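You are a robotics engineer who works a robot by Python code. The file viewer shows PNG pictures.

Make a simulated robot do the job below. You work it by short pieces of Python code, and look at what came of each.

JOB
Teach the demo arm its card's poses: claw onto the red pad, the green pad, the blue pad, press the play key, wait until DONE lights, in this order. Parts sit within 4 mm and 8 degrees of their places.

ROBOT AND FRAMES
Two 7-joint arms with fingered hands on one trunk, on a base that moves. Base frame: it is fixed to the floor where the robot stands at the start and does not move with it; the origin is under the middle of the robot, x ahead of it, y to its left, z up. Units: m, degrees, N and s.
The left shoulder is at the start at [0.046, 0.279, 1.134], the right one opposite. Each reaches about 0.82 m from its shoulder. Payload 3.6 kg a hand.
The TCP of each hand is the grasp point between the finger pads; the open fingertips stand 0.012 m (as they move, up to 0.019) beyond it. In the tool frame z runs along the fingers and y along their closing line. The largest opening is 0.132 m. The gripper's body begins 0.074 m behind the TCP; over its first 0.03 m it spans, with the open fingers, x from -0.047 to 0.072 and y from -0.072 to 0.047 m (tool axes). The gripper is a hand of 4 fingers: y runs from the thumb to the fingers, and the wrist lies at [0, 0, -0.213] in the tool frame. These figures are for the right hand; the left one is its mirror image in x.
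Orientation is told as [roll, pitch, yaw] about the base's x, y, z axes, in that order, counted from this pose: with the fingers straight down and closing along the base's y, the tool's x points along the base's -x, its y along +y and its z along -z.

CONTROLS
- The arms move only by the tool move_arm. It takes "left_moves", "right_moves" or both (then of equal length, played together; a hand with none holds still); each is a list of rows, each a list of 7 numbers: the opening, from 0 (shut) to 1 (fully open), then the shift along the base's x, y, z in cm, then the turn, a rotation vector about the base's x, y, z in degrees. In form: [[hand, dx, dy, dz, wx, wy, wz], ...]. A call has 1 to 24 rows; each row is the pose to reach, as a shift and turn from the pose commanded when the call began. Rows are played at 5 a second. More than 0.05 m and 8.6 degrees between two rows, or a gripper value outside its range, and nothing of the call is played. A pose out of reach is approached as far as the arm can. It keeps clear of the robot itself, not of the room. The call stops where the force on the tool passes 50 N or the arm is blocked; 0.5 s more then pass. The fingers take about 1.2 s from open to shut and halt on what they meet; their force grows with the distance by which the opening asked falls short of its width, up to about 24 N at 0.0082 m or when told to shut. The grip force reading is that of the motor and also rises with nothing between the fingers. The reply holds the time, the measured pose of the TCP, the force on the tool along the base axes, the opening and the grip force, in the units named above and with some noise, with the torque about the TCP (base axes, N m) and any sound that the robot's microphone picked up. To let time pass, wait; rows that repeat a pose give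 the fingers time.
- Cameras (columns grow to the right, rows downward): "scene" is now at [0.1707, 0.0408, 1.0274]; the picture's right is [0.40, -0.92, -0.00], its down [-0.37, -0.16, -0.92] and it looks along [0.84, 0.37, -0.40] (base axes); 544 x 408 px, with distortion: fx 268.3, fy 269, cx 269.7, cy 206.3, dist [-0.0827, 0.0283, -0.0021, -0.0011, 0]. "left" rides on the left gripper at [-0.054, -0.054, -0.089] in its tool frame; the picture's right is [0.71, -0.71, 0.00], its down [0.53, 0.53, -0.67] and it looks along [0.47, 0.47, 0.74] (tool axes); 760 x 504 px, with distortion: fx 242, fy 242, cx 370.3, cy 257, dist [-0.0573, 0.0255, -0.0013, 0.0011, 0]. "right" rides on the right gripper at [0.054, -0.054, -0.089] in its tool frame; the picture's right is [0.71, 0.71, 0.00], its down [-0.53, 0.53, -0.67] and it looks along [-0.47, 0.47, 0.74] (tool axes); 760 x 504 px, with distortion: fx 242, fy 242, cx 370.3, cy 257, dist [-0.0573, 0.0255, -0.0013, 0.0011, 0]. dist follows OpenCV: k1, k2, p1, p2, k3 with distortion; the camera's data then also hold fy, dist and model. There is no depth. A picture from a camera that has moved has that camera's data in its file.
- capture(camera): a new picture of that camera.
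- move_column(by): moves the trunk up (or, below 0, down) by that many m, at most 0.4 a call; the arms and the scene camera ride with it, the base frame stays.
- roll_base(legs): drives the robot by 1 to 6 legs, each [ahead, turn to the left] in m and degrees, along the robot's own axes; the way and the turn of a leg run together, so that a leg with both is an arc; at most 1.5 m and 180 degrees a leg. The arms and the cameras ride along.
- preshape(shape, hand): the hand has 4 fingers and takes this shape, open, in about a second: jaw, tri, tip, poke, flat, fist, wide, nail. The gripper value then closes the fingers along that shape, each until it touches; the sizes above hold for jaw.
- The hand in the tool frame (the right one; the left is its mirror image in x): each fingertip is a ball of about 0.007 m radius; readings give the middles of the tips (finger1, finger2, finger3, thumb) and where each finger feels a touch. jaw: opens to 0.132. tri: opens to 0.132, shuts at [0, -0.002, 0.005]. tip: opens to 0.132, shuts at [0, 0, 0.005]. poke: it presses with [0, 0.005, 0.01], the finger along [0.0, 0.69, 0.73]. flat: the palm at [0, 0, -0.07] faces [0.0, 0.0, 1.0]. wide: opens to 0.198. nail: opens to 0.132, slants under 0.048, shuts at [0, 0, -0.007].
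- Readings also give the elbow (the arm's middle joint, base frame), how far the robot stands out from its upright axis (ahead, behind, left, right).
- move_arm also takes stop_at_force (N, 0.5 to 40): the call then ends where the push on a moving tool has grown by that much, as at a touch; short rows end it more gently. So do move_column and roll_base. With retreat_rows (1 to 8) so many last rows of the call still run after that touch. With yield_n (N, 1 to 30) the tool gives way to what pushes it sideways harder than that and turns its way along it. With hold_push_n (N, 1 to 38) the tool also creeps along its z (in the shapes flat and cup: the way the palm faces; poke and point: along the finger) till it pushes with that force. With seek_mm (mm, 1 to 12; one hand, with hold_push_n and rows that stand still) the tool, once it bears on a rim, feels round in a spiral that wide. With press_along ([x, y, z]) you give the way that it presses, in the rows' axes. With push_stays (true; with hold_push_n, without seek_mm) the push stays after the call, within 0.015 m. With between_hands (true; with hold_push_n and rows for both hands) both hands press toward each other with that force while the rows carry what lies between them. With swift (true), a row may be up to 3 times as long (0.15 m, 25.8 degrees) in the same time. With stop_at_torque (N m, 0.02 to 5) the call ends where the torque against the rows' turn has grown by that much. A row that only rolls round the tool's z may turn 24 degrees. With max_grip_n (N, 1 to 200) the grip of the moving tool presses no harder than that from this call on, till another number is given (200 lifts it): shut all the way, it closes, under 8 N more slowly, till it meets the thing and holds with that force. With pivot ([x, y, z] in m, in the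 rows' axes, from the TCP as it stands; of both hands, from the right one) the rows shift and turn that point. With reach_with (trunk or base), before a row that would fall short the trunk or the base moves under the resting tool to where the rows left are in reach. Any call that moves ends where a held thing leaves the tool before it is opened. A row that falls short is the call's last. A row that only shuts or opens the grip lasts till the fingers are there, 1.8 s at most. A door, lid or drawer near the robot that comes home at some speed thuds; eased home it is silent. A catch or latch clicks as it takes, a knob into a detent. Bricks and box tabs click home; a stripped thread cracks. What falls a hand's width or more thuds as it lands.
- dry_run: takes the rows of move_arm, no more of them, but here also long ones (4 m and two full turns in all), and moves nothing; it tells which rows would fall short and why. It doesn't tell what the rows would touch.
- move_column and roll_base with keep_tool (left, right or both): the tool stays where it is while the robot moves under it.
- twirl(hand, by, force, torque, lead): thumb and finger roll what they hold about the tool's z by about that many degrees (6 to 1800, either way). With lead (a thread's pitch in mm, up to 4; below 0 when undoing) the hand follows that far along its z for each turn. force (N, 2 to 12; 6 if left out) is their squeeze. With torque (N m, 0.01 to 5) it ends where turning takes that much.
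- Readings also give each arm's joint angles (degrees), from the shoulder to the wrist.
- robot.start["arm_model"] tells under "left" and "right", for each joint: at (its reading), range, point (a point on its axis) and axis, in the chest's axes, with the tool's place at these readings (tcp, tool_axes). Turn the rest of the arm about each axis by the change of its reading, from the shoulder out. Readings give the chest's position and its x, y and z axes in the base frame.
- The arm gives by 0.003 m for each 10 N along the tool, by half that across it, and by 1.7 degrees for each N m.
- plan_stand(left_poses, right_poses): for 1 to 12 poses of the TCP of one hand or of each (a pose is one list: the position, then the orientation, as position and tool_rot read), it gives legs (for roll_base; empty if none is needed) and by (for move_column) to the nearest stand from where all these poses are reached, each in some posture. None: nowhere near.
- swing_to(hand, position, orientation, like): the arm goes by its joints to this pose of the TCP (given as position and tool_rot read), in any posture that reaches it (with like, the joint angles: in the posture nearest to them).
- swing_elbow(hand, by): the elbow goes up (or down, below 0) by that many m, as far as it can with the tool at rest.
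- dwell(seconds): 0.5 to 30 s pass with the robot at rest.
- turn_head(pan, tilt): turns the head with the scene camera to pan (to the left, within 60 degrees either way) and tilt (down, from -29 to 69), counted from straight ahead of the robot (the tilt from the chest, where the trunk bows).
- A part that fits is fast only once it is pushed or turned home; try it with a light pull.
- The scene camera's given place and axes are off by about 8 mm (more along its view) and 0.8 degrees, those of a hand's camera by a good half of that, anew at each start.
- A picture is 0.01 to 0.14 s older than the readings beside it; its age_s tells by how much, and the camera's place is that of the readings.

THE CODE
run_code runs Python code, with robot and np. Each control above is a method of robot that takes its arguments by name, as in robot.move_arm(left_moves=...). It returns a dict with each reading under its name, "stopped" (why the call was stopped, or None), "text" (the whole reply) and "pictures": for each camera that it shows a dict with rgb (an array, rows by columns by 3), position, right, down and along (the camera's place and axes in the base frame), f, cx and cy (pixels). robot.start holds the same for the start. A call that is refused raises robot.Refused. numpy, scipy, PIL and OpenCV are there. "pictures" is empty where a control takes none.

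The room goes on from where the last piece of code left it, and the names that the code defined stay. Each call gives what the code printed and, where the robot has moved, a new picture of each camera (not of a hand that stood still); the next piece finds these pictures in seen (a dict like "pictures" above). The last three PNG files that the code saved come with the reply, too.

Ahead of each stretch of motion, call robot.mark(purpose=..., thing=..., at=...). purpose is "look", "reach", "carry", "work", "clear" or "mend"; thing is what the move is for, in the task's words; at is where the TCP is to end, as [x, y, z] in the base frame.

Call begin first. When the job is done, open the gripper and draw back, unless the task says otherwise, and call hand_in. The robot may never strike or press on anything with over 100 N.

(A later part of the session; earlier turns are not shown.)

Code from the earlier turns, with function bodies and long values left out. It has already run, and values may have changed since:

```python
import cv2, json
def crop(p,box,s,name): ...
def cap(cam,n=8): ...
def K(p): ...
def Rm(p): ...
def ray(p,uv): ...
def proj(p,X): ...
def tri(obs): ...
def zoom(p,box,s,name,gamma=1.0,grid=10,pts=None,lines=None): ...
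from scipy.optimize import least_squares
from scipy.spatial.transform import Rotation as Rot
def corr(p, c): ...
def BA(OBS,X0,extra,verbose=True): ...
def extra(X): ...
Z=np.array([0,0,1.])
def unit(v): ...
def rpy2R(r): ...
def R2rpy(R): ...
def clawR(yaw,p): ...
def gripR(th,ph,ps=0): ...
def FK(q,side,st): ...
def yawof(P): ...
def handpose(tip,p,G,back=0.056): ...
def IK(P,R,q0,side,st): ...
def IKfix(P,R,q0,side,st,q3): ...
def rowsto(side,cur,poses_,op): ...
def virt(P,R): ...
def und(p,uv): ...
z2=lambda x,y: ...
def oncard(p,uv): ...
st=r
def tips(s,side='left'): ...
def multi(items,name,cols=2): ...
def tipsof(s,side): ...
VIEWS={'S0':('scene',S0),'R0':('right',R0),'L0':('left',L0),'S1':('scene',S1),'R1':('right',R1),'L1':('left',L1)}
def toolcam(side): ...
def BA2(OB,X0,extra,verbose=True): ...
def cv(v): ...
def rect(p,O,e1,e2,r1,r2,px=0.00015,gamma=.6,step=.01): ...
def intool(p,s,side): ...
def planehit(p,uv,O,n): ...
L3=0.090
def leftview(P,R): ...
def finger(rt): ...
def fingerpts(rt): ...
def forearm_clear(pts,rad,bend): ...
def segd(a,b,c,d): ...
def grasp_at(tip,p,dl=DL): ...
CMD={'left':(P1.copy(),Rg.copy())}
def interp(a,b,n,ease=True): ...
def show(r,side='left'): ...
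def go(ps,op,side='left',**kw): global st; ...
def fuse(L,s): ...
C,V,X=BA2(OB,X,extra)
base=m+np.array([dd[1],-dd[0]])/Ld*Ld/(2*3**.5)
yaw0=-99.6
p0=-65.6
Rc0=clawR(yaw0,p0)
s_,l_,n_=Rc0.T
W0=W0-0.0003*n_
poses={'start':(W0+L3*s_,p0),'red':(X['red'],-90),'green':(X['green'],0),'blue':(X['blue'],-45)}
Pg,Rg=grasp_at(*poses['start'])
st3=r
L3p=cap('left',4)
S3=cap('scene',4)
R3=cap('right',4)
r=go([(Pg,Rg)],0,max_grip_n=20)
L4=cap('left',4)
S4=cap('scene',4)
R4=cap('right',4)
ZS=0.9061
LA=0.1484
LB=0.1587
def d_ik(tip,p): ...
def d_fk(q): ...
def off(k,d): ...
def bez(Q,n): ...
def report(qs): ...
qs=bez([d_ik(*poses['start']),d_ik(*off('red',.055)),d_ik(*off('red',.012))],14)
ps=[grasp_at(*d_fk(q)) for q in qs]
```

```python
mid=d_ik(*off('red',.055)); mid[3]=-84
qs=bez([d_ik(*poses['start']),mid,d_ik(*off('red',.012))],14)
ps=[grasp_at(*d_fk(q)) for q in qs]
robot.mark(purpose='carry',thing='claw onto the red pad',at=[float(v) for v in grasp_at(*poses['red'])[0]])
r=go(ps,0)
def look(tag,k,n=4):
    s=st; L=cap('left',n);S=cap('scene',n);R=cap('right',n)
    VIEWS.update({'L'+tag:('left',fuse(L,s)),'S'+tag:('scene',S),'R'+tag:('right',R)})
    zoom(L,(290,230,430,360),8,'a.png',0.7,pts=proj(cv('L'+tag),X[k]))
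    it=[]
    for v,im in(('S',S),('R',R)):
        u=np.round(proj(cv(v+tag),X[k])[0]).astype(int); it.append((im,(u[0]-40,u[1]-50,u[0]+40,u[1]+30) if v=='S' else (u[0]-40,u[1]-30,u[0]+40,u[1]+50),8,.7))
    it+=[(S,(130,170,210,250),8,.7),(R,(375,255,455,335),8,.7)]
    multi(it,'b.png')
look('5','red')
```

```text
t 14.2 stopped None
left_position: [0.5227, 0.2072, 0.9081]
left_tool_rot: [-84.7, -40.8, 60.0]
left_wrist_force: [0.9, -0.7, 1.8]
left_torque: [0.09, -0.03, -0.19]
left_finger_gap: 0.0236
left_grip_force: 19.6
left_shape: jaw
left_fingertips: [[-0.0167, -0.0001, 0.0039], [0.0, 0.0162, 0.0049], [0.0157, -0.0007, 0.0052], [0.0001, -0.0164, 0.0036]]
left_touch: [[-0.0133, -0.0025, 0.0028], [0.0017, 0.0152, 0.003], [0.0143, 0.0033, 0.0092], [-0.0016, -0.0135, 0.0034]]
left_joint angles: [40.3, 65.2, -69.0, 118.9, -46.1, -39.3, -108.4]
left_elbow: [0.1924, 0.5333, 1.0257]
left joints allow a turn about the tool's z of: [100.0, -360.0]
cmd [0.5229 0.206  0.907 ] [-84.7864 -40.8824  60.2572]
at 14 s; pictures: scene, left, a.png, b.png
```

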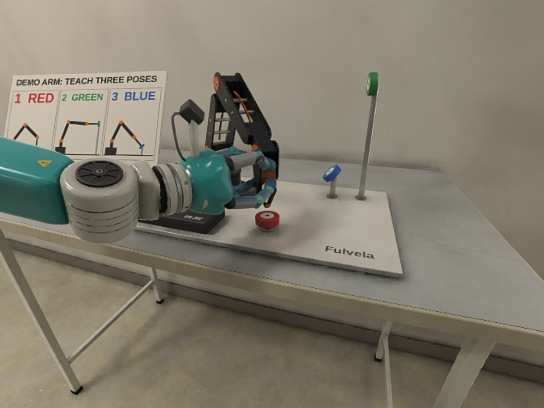

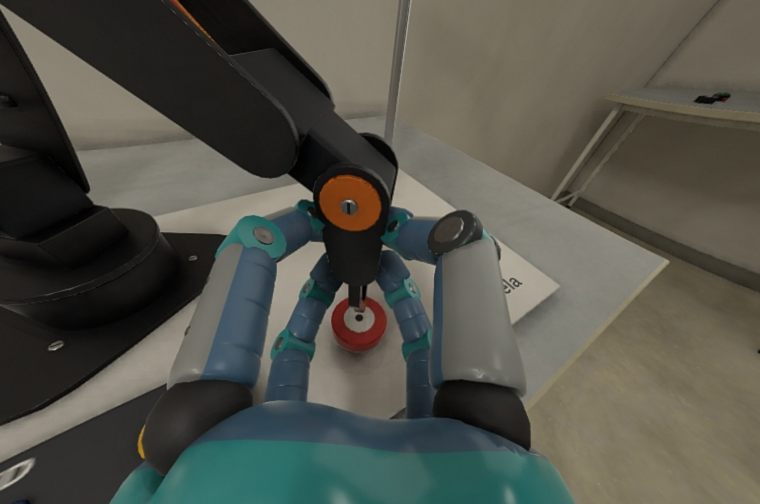

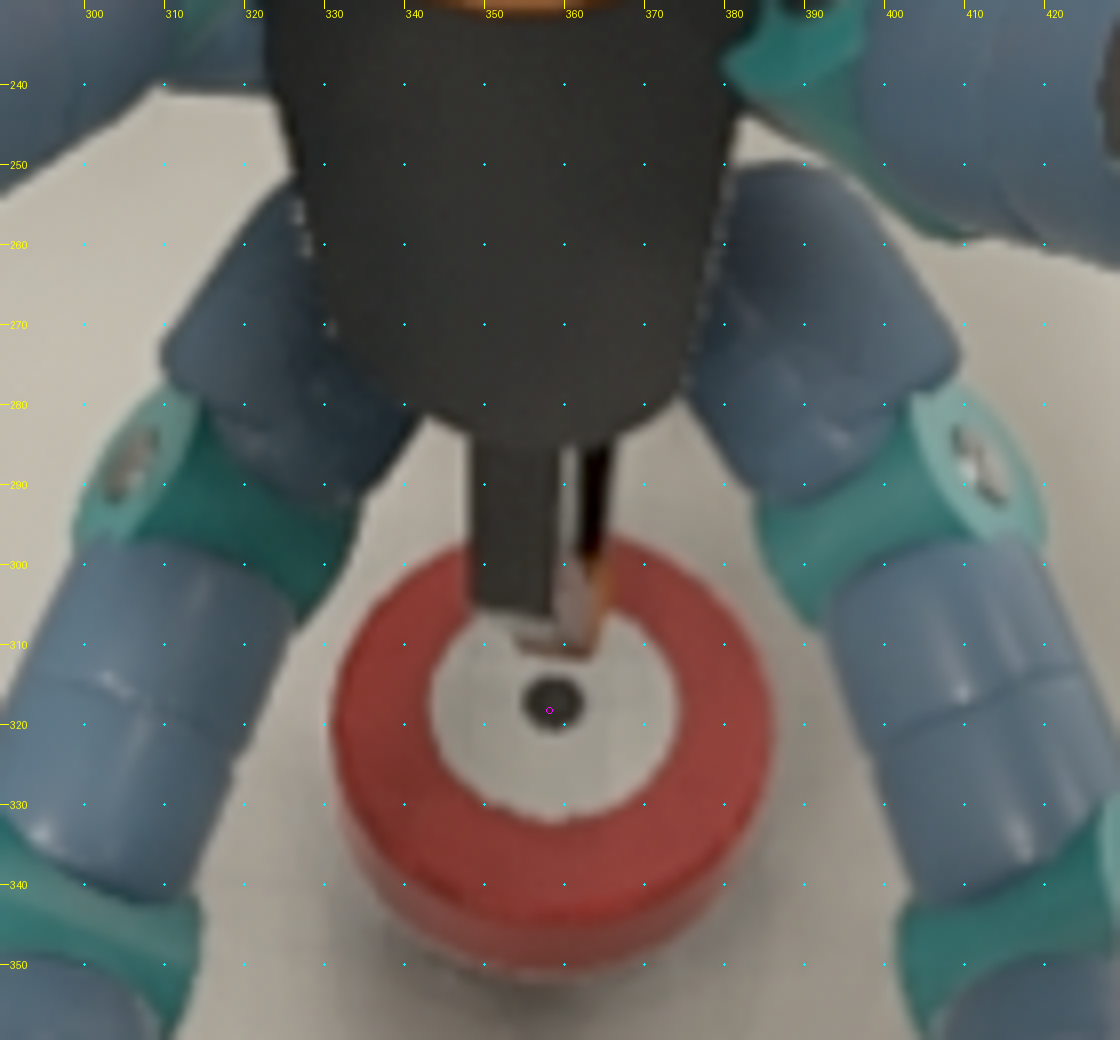

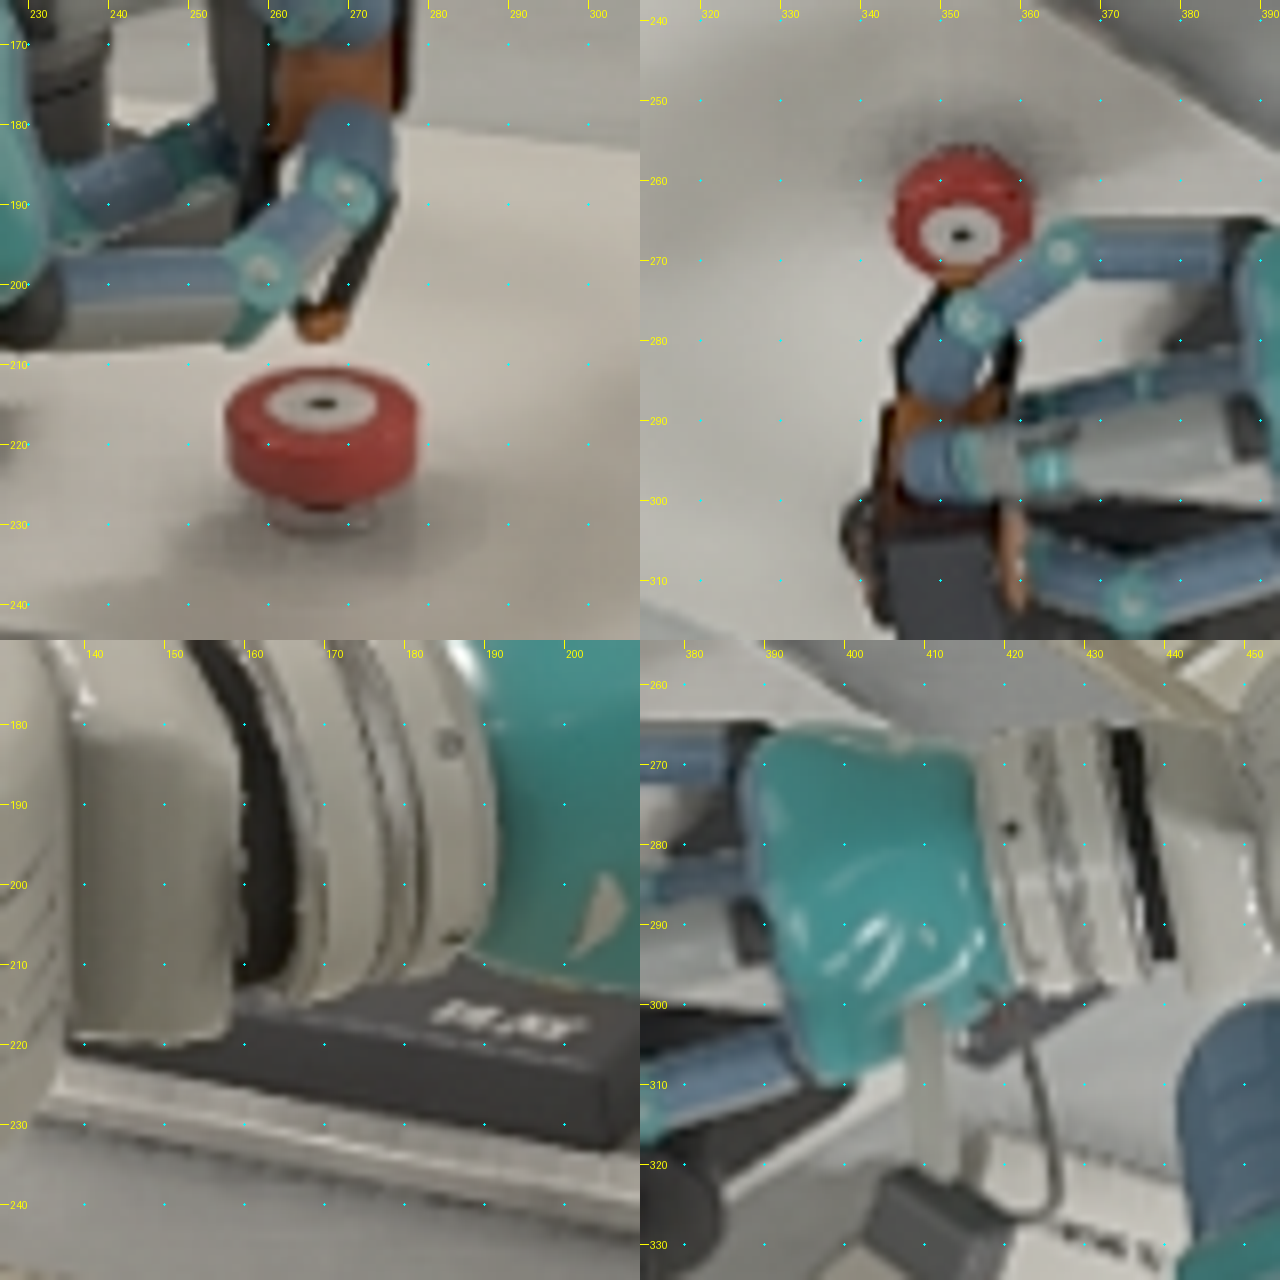

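```python
def capc(L,guess=(352,203)):
    a=L['rgb'].astype(int); m=((a[...,0]-a[...,2]>55)&(a[...,0]-a[...,1]>25)).astype(np.uint8)
    box=np.zeros_like(m); box[guess[1]-45:guess[1]+45,guess[0]-50:guess[0]+50]=1
    cs,_=cv2.findContours(m*box,cv2.RETR_EXTERNAL,cv2.CHAIN_APPROX_NONE); c=max(cs,key=cv2.contourArea); return cv2.fitEllipse(c)
VIEWS['L3']=('left',fuse(L3p,st3))
for L in(L3p,L4,VIEWS['L5'][1]): print(capc(L))
# claw-frame features, calibrated in view L3 (claw still at its start pose)
v3=cv('L3')
Fcap=(planehit(v3,capc(L3p)[0],W0-.0171*l_,l_)-W0)@Rc0
Ftip=(planehit(v3,(357.3,309.8),W0-.004*l_,l_)-W0)@Rc0
print(Fcap,Ftip, (planehit(v3,(357.3,309.8),W0+.09*s_,s_)-W0)@Rc0)
def clawfit(tag,tipuv,extra_obs=(),q0=None):
    v=cv('L'+tag); e=capc(VIEWS['L'+tag][1]); e3=capc(L3p); d3=((W0+Rc0@Fcap)-v3['position'])@v3['along']
    def pose(x):
        Rc=clawR(x[0],x[3]); W=np.array([*base,0])+x[1]*clawR(x[0],0)[:,0]+x[2]*Z; return W,Rc
    def f(x):
        W,Rc=pose(x); r=list((proj(v,W+Rc@Fcap)[0]-e[0])/.7)+list((proj(v,W+Rc@Ftip)[0]-tipuv)/.5)
        r.append((((W+Rc@Fcap)-v['position'])@v['along']-d3*max(e3[1])/max(e[1]))/.0008)
        for vv,uv in extra_obs: r+=list((proj(cv(vv),W+.0865*Rc[:,0])[0]-uv)/.6)
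        return r
    s=least_squares(f,q0,x_scale=[1,.003,.003,1]); W,Rc=pose(s.x); return W+L3*Rc[:,0],s.x[3],np.round(s.fun,1)
def q0of(k): t,p=poses[k]; W=t-L3*clawR(yawof(t),p)[:,0]; return [yawof(t),np.hypot(*(W[:2]-base)),W[2],p]
Rr=clawR(yawof(X['red']),-90)
for ex in((),(('S5',(266.4,204.6)),)):
    t,p,res=clawfit('5',(358.5,311.7),ex,q0of('red')); print('tip-pad (s,l,n) mm',(t-X['red'])@Rr*1000,p,res)
print('dot pred',proj(cv('L5'),X['red']),proj(cv('S5'),X['red']),proj(cv('R5'),X['red']))
```

```text
((357.9124450683594, 204.08592224121094), (52.50621795654297, 61.7676887512207), 114.98375701904297)
((356.27264404296875, 204.7255859375), (52.0246467590332, 61.544063568115234), 114.85044860839844)
((349.78155517578125, 202.4658660888672), (52.94131851196289, 63.1922492980957), 117.91815185546875)
[-0.001  -0.0171  0.0003] [ 0.0856 -0.004  -0.0002] [ 0.09   -0.0014 -0.0007]
tip-pad (s,l,n) mm [-13.9522  -1.7416   1.3183] -87.61867013411826 [-0.   0.   0.  -0.1 -0.1]
tip-pad (s,l,n) mm [-14.0468  -1.7615   1.3078] -87.63408812539463 [ 0.  -0.3 -0.  -0.2 -0.2 -0.7  1.5]
dot pred [[358.1429 318.3692]] [[266.6962 214.9142]] [[353.327  267.5621]]
at 14 s; pictures: none, as the robot has not moved
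```

```python
def rel(k,s,l,n,dp):
    t,p=poses[k]; return grasp_at(t+clawR(yawof(t),p)@np.array([s,l,n])/1000,p+dp)
ps=[rel('red',-7,.7,-.6,-1.2),rel('red',-3,1.2,-1,-2),rel('red',0,1.2,-1,-2),rel('red',1.5,1.2,-1,-2),rel('red',2.5,1.2,-1,-2)]
robot.mark(purpose='carry',thing='claw onto the red pad',at=[float(v) for v in ps[-1][0]])
r=go(ps,0,stop_at_force=3)
r=robot.dwell(seconds=1.5); show(r); st=r
look('6','red')
```

```text
t 15.5 stopped stopped in row 4 (left hand): the force on the tool changed by as much as was asked; the commanded pose now lies on the row's line, as far along as the tool got
left_position: [0.5236, 0.2042, 0.8978]
left_tool_rot: [-84.4, -42.7, 59.8]
left_wrist_force: [0.6, -0.3, 0.5]
left_torque: [0.03, 0.05, -0.15]
left_finger_gap: 0.0234
left_grip_force: 19.5
left_shape: jaw
left_fingertips: [[-0.0167, -0.0001, 0.0039], [0.0, 0.0162, 0.0049], [0.0157, -0.0007, 0.0052], [0.0001, -0.0164, 0.0036]]
left_touch: [[-0.0141, -0.0019, 0.0035], [0.0025, 0.0146, 0.0035], [0.0139, 0.0024, 0.0088], [-0.002, -0.0134, 0.0045]]
left_joint angles: [39.9, 63.9, -69.7, 117.5, -47.7, -39.8, -109.5]
left_elbow: [0.1967, 0.5318, 1.0194]
left joints allow a turn about the tool's z of: [100.0, -360.0]
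stopped in row 4 (left hand): the force on the tool changed by as much as was asked; the commanded pose now lies on the row's line, as far along as the tool got
cmd [0.5236 0.2042 0.8978] [-84.4 -42.7  59.8]
t 17.0 stopped None
left_position: [0.5236, 0.2048, 0.8983]
left_tool_rot: [-85.1, -42.6, 60.5]
left_wrist_force: [-0.1, -0.2, 0.3]
left_mean force: [0.1, 0.05, -0.06]
left_torque: [-0.01, 0.11, -0.16]
left_finger_gap: 0.0233
left_grip_force: 13.8
left_shape: jaw
left_fingertips: [[-0.0167, -0.0001, 0.0039], [0.0, 0.0162, 0.0049], [0.0173, -0.0005, 0.005], [0.0011, -0.0162, 0.0036]]
left_touch: [[-0.0152, -0.0023, 0.0032], [0.0019, 0.0145, 0.0042], [0.0138, 0.003, 0.0079], [-0.0029, -0.0144, 0.0052]]
left_joint angles: [39.5, 63.6, -69.5, 117.4, -48.4, -40.2, -109.3]
left_elbow: [0.1933, 0.5278, 1.0144]
at 17 s; pictures: scene, left, a.png, b.png
```

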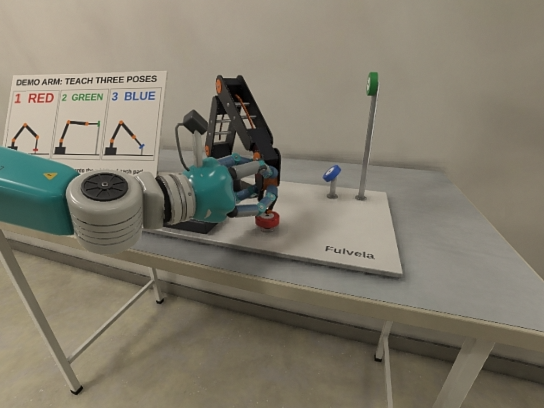

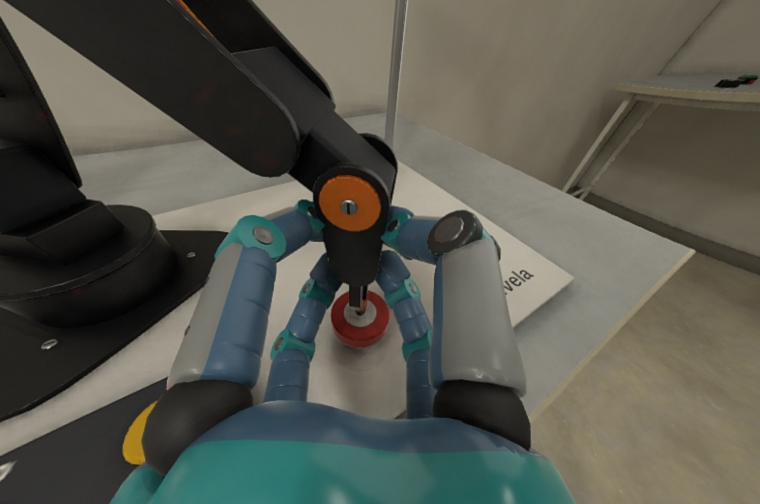

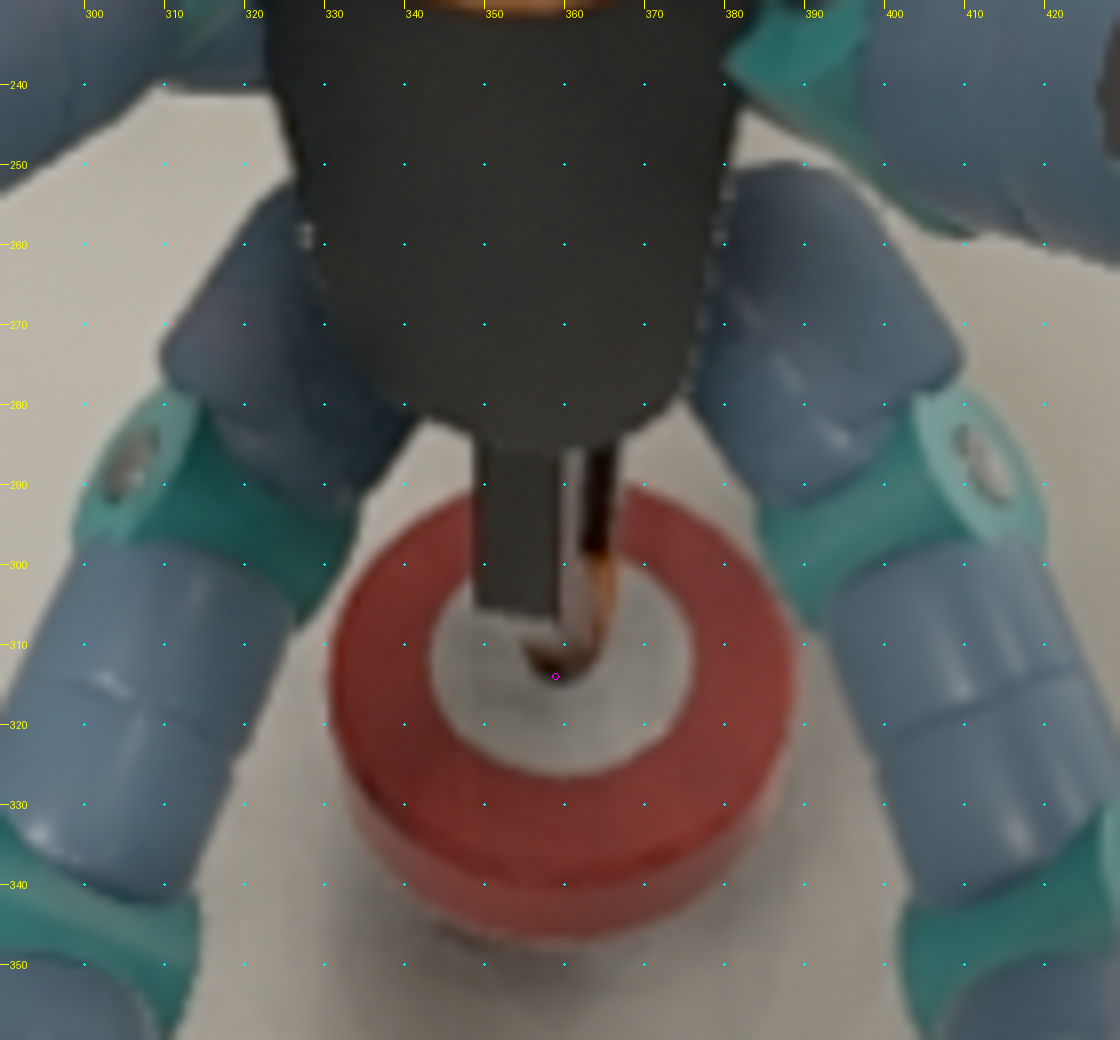

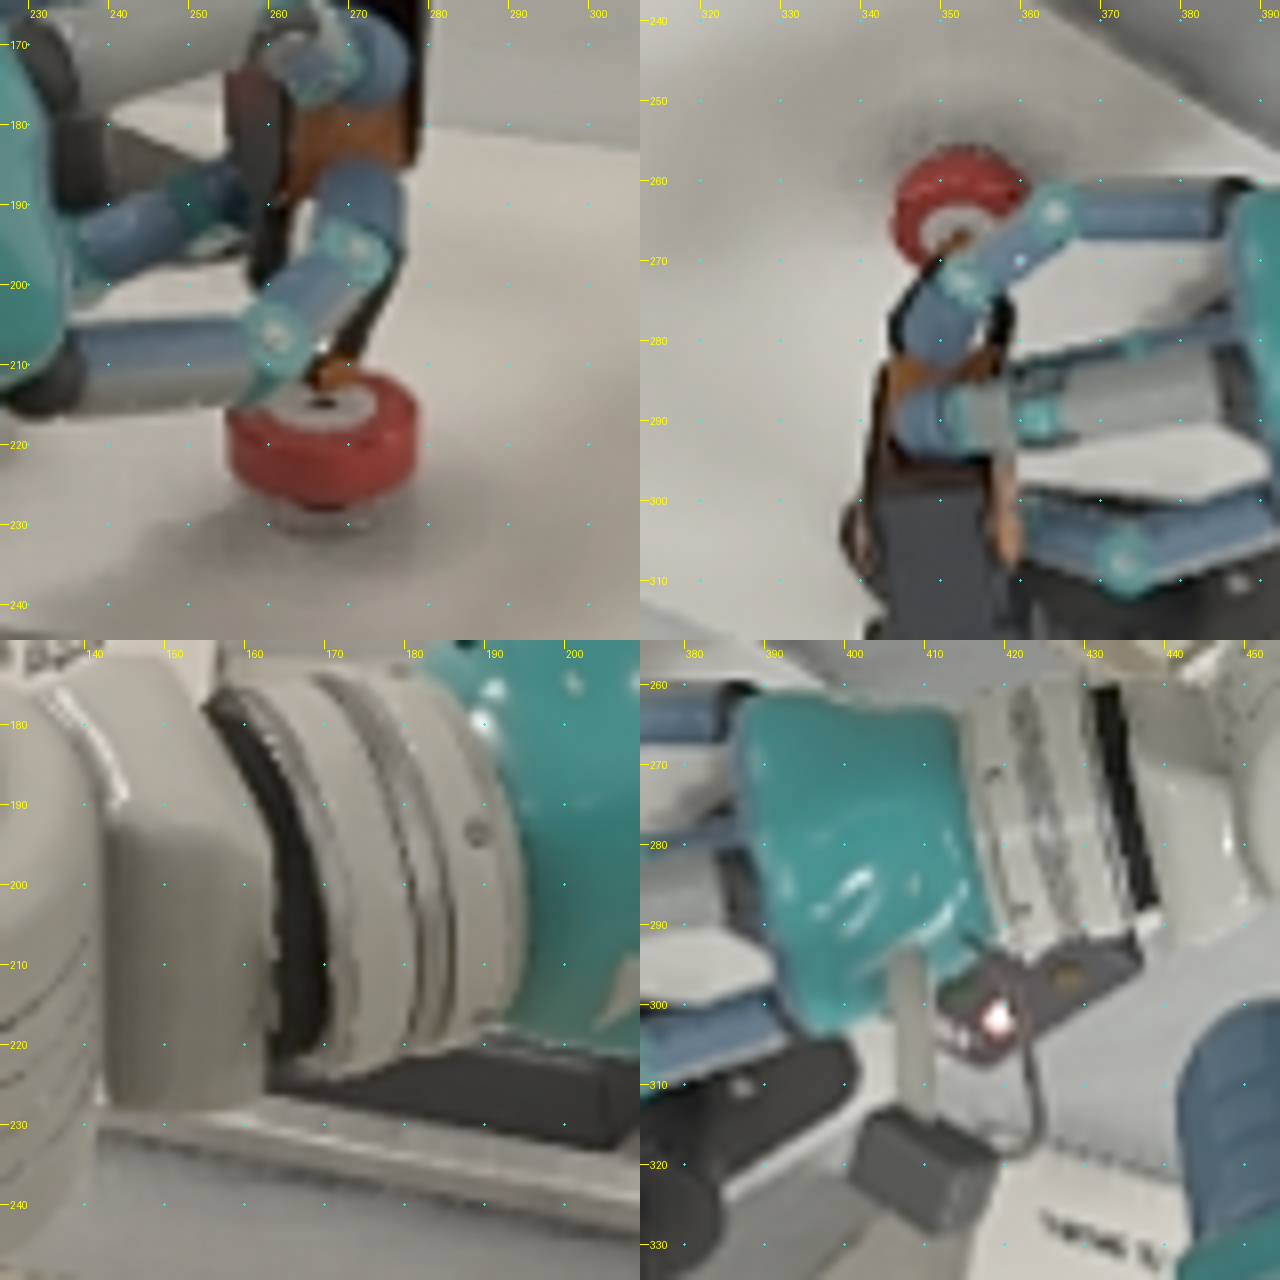

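```python
t,p,res=clawfit('6',(359.4,312),(),q0of('red')); 
v=cv('L6'); dot=planehit(v,(359.7,311.5),X['red'],Z); print('dot by L6',(dot-X['red'])@Rr*1000)
print('tip-pad (s,l,n) mm',(t-dot)@Rr*1000,p,res)
S6=cap('scene',10); R6=cap('right',10)
multi([(S6,(250,195,285,230),18,.6),(R6,(336,250,371,285),18,.6)],'a.png')
```

```text
dot by L6 [0.     1.9832 0.1076]
tip-pad (s,l,n) mm [-4.9226 -1.8707  1.368 ] -88.96751024282217 [-0.   0.3  0.1 -0.4 -0.4]
at 17 s; pictures: a.png
```

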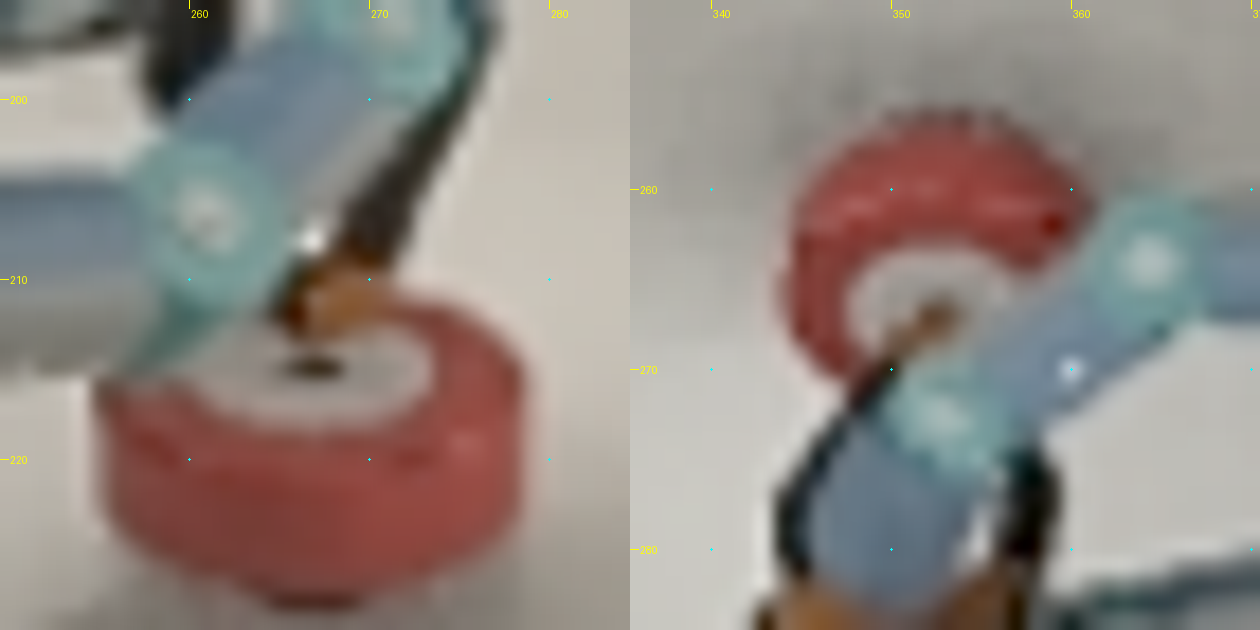

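```python
print(ps[2][0],ps[3][0],R2rpy(ps[3][1]))
CMD['left']=(np.array([ps[3][0][0],ps[3][0][1],0.8979]),ps[3][1])
P,R=CMD['left']
ps=[(P-Z*d,R) for d in(.0015,.003,.004)]
robot.mark(purpose='carry',thing='claw onto the red pad',at=[float(v) for v in ps[-1][0]])
r=go(ps,0,stop_at_force=7)
r=robot.dwell(seconds=1.0); show(r); st=r
look('7','red')
```

```text
[0.5232 0.2044 0.8949] [0.5232 0.2044 0.8934] [-85.0992 -42.8688  60.7963]
t 18.1 stopped None
left_position: [0.5238, 0.2038, 0.8953]
left_tool_rot: [-85.2, -42.8, 60.6]
left_wrist_force: [1.8, -0.2, 1.5]
left_torque: [0.06, 0.02, -0.2]
left_finger_gap: 0.0236
left_grip_force: 15.5
left_shape: jaw
left_fingertips: [[-0.0167, -0.0001, 0.0039], [0.0, 0.0162, 0.0049], [0.0157, 0.0006, 0.0056], [0.0011, -0.0162, 0.0036]]
left_touch: [[-0.0139, -0.0021, 0.0036], [0.0018, 0.0152, 0.0036], [0.0141, 0.0039, 0.0078], [-0.0034, -0.0139, 0.0037]]
left_joint angles: [39.2, 63.1, -69.5, 116.9, -49.1, -40.1, -109.0]
left_elbow: [0.1912, 0.5311, 1.0124]
left joints allow a turn about the tool's z of: [100.0, -360.0]
cmd [0.5232 0.2044 0.8939] [-85.0992 -42.8688  60.7963]
t 19.1 stopped None
left_position: [0.5238, 0.2037, 0.8951]
left_tool_rot: [-85.2, -42.7, 60.6]
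left_wrist_force: [1.1, 1.0, 0.4]
left_mean force: [1.63, 0.71, 0.84]
left_torque: [0.02, 0.04, -0.14]
left_finger_gap: 0.0235
left_grip_force: 13.9
left_shape: jaw
left_fingertips: [[-0.0167, -0.0001, 0.0039], [0.0, 0.0162, 0.0049], [0.0157, 0.0006, 0.0056], [0.0011, -0.0162, 0.0036]]
left_touch: [[-0.0136, -0.0018, 0.0036], [0.0013, 0.015, 0.0038], [0.0141, 0.0028, 0.0082], [-0.0035, -0.0149, 0.0035]]
left_joint angles: [39.2, 63.1, -69.5, 116.9, -49.1, -40.1, -109.0]
left_elbow: [0.1912, 0.5311, 1.0124]
at 19 s; pictures: scene, left, a.png, b.png
```

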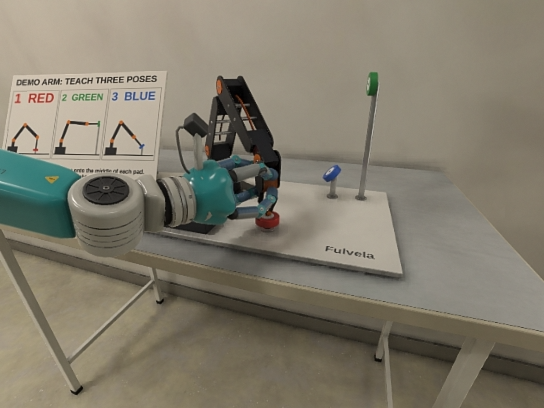

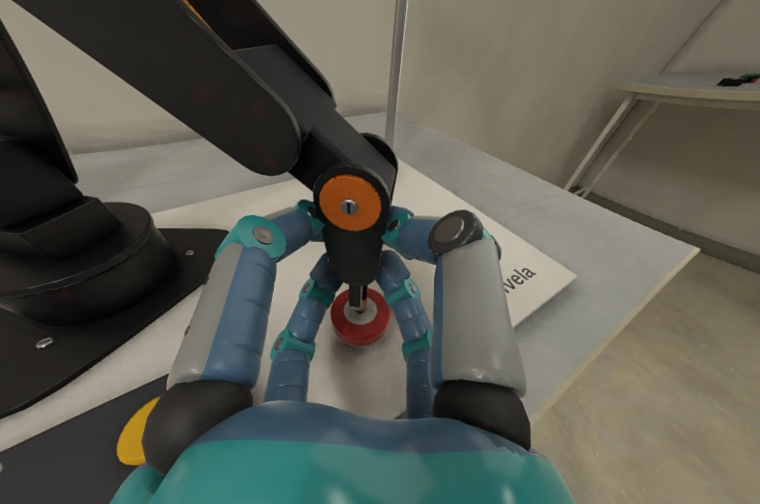

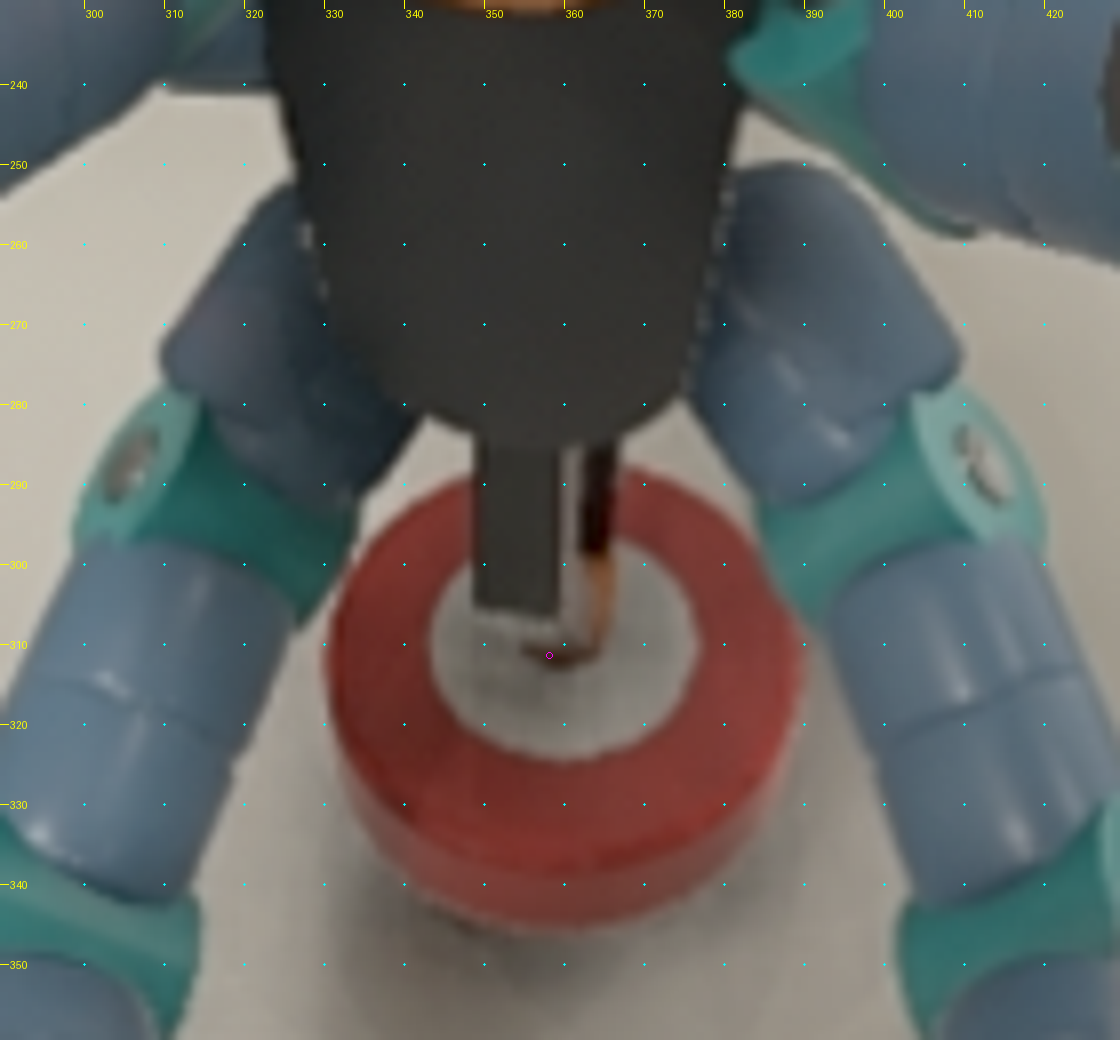

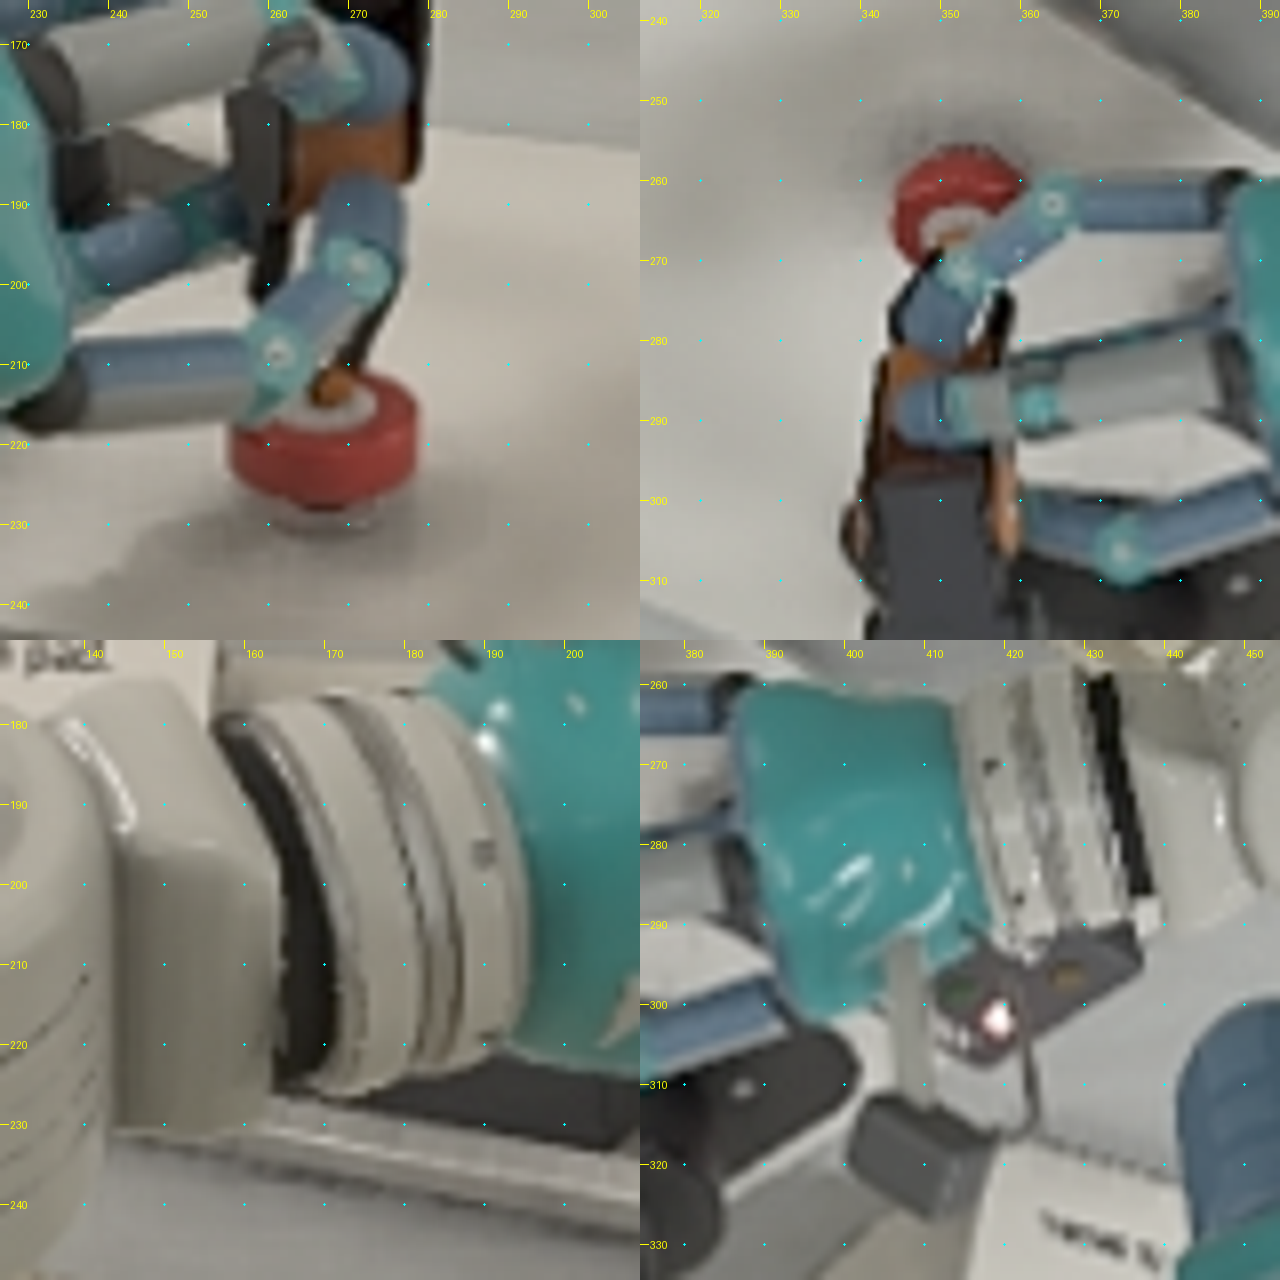

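```python
qa=d_ik(poses['red'][0]+np.array([.0016,.0001,0.001]),-92)
c1=d_ik(*off('red',.075)); c1[3]=-80
c2=d_ik(*off('green',.045)); c2[3]=-2
qe=d_ik(off('green',.014)[0],1.0)
qs=bez([qa,c1,c2,qe],23); report(qs)
ps=[grasp_at(*d_fk(q)) for q in qs]
print(robot.dry_run(left_moves=rowsto('left',CMD['left'],ps,0))['text'])
```

```text
[-126.   55.  -36.  -91.] bend 55 tip [0.529 0.201 0.844] palm [0.442 0.242 0.907] step 7 1.0
[-126.   57.  -35.  -89.] bend 55 tip [0.529 0.198 0.85 ] palm [0.442 0.24  0.914] step 7 1.5
[-125.   58.  -32.  -87.] bend 55 tip [0.529 0.194 0.857] palm [0.443 0.237 0.921] step 8 2.2
[-124.   60.  -30.  -85.] bend 54 tip [0.53  0.188 0.865] palm [0.445 0.233 0.93 ] step 9 3.0
[-122.   62.  -28.  -81.] bend 53 tip [0.533 0.181 0.874] palm [0.449 0.227 0.94 ] step 10 3.9
[-120.   64.  -25.  -77.] bend 51 tip [0.537 0.173 0.884] palm [0.454 0.22  0.95 ] step 12 4.8
[-118.   66.  -23.  -71.] bend 48 tip [0.544 0.163 0.895] palm [0.462 0.211 0.96 ] step 13 5.7
[-115.   68.  -21.  -66.] bend 45 tip [0.553 0.153 0.906] palm [0.471 0.202 0.971] step 15 6.5
[-111.   71.  -19.  -59.] bend 41 tip [0.564 0.142 0.918] palm [0.482 0.193 0.981] step 16 7.2
[-107.   73.  -17.  -53.] bend 36 tip [0.578 0.132 0.931] palm [0.495 0.185 0.991] step 17 7.7
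[-103.   75.  -15.  -46.] bend 31 tip [0.594 0.123 0.944] palm [0.509 0.177 1.001] step 17 8.0
[-99.  77. -13. -39.] bend 25 tip [0.611 0.116 0.958] palm [0.523 0.17  1.01 ] step 17 8.1
[-95.  79. -12. -32.] bend 20 tip [0.629 0.111 0.971] palm [0.538 0.165 1.019] step 17 7.9
[-92.  80. -11. -25.] bend 15 tip [0.646 0.108 0.984] palm [0.552 0.161 1.026] step 16 7.5
[-88.  81. -10. -20.] bend 10 tip [0.662 0.107 0.996] palm [0.565 0.158 1.032] step 14 6.8
[-85.  82.  -9. -14.] bend 5 tip [0.676 0.106 1.006] palm [0.576 0.155 1.038] step 13 6.1
[-82.  82.  -8. -10.] bend 2 tip [0.689 0.107 1.015] palm [0.586 0.153 1.042] step 11 5.2
[-80.  82.  -8.  -6.] bend -2 tip [0.698 0.107 1.021] palm [0.594 0.151 1.045] step 8 4.2
[-79.  81.  -7.  -3.] bend -4 tip [0.706 0.107 1.027] palm [0.6   0.149 1.047] step 6 3.2
[-78.  81.  -7.  -1.] bend -6 tip [0.712 0.107 1.03 ] palm [0.605 0.147 1.048] step 5 2.3
[-77.  80.  -7.  -0.] bend -7 tip [0.715 0.105 1.033] palm [0.608 0.145 1.049] step 3 1.5
[-76.  79.  -7.   1.] bend -8 tip [0.717 0.104 1.034] palm [0.61  0.143 1.049] step 3 0.8
[-76.  78.  -7.   1.] bend -8 tip [0.718 0.102 1.034] palm [0.61  0.141 1.049] step 2 0.4
every row is in reach
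left fingertips at the last pose, as now bent (base frame): [[0.699, 0.166, 1.021], [0.703, 0.143, 1.022], [0.706, 0.147, 1.045], [0.701, 0.17, 1.044]]
at 19 s; pictures: scene
```

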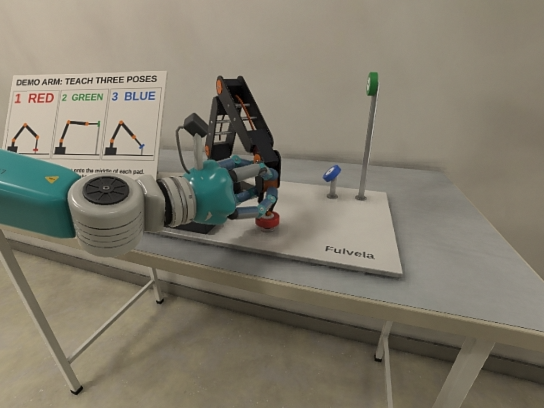

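```python
robot.mark(purpose='carry',thing='claw onto the green pad',at=[float(v) for v in grasp_at(*poses['green'])[0]])
r=go(ps,0)
look('8','green')
```

```text
t 24.2 stopped None
left_position: [0.6979, 0.1597, 1.0333]
left_tool_rot: [-74.9, 49.6, 111.5]
left_wrist_force: [-1.3, 4.6, -1.3]
left_torque: [0.11, -0.17, 0.05]
left_finger_gap: 0.0234
left_grip_force: 19.8
left_shape: jaw
left_fingertips: [[-0.0167, -0.0001, 0.0039], [-0.0003, 0.0158, 0.005], [0.0157, 0.0006, 0.0056], [-0.0003, -0.0162, 0.0041]]
left_touch: [[-0.014, -0.0018, 0.0036], [0.0021, 0.014, 0.004], [0.0134, 0.0008, 0.008], [-0.0016, -0.0139, 0.0041]]
left_joint angles: [57.4, 22.9, -39.1, 86.9, -16.1, -71.0, -65.9]
left_elbow: [0.3145, 0.3367, 0.9817]
left joints allow a turn about the tool's z of: [190.0, -130.0]
cmd [0.6979 0.1558 1.0338] [-74.585   49.6744 111.2999]
at 24 s; pictures: scene, left, a.png, b.png
```

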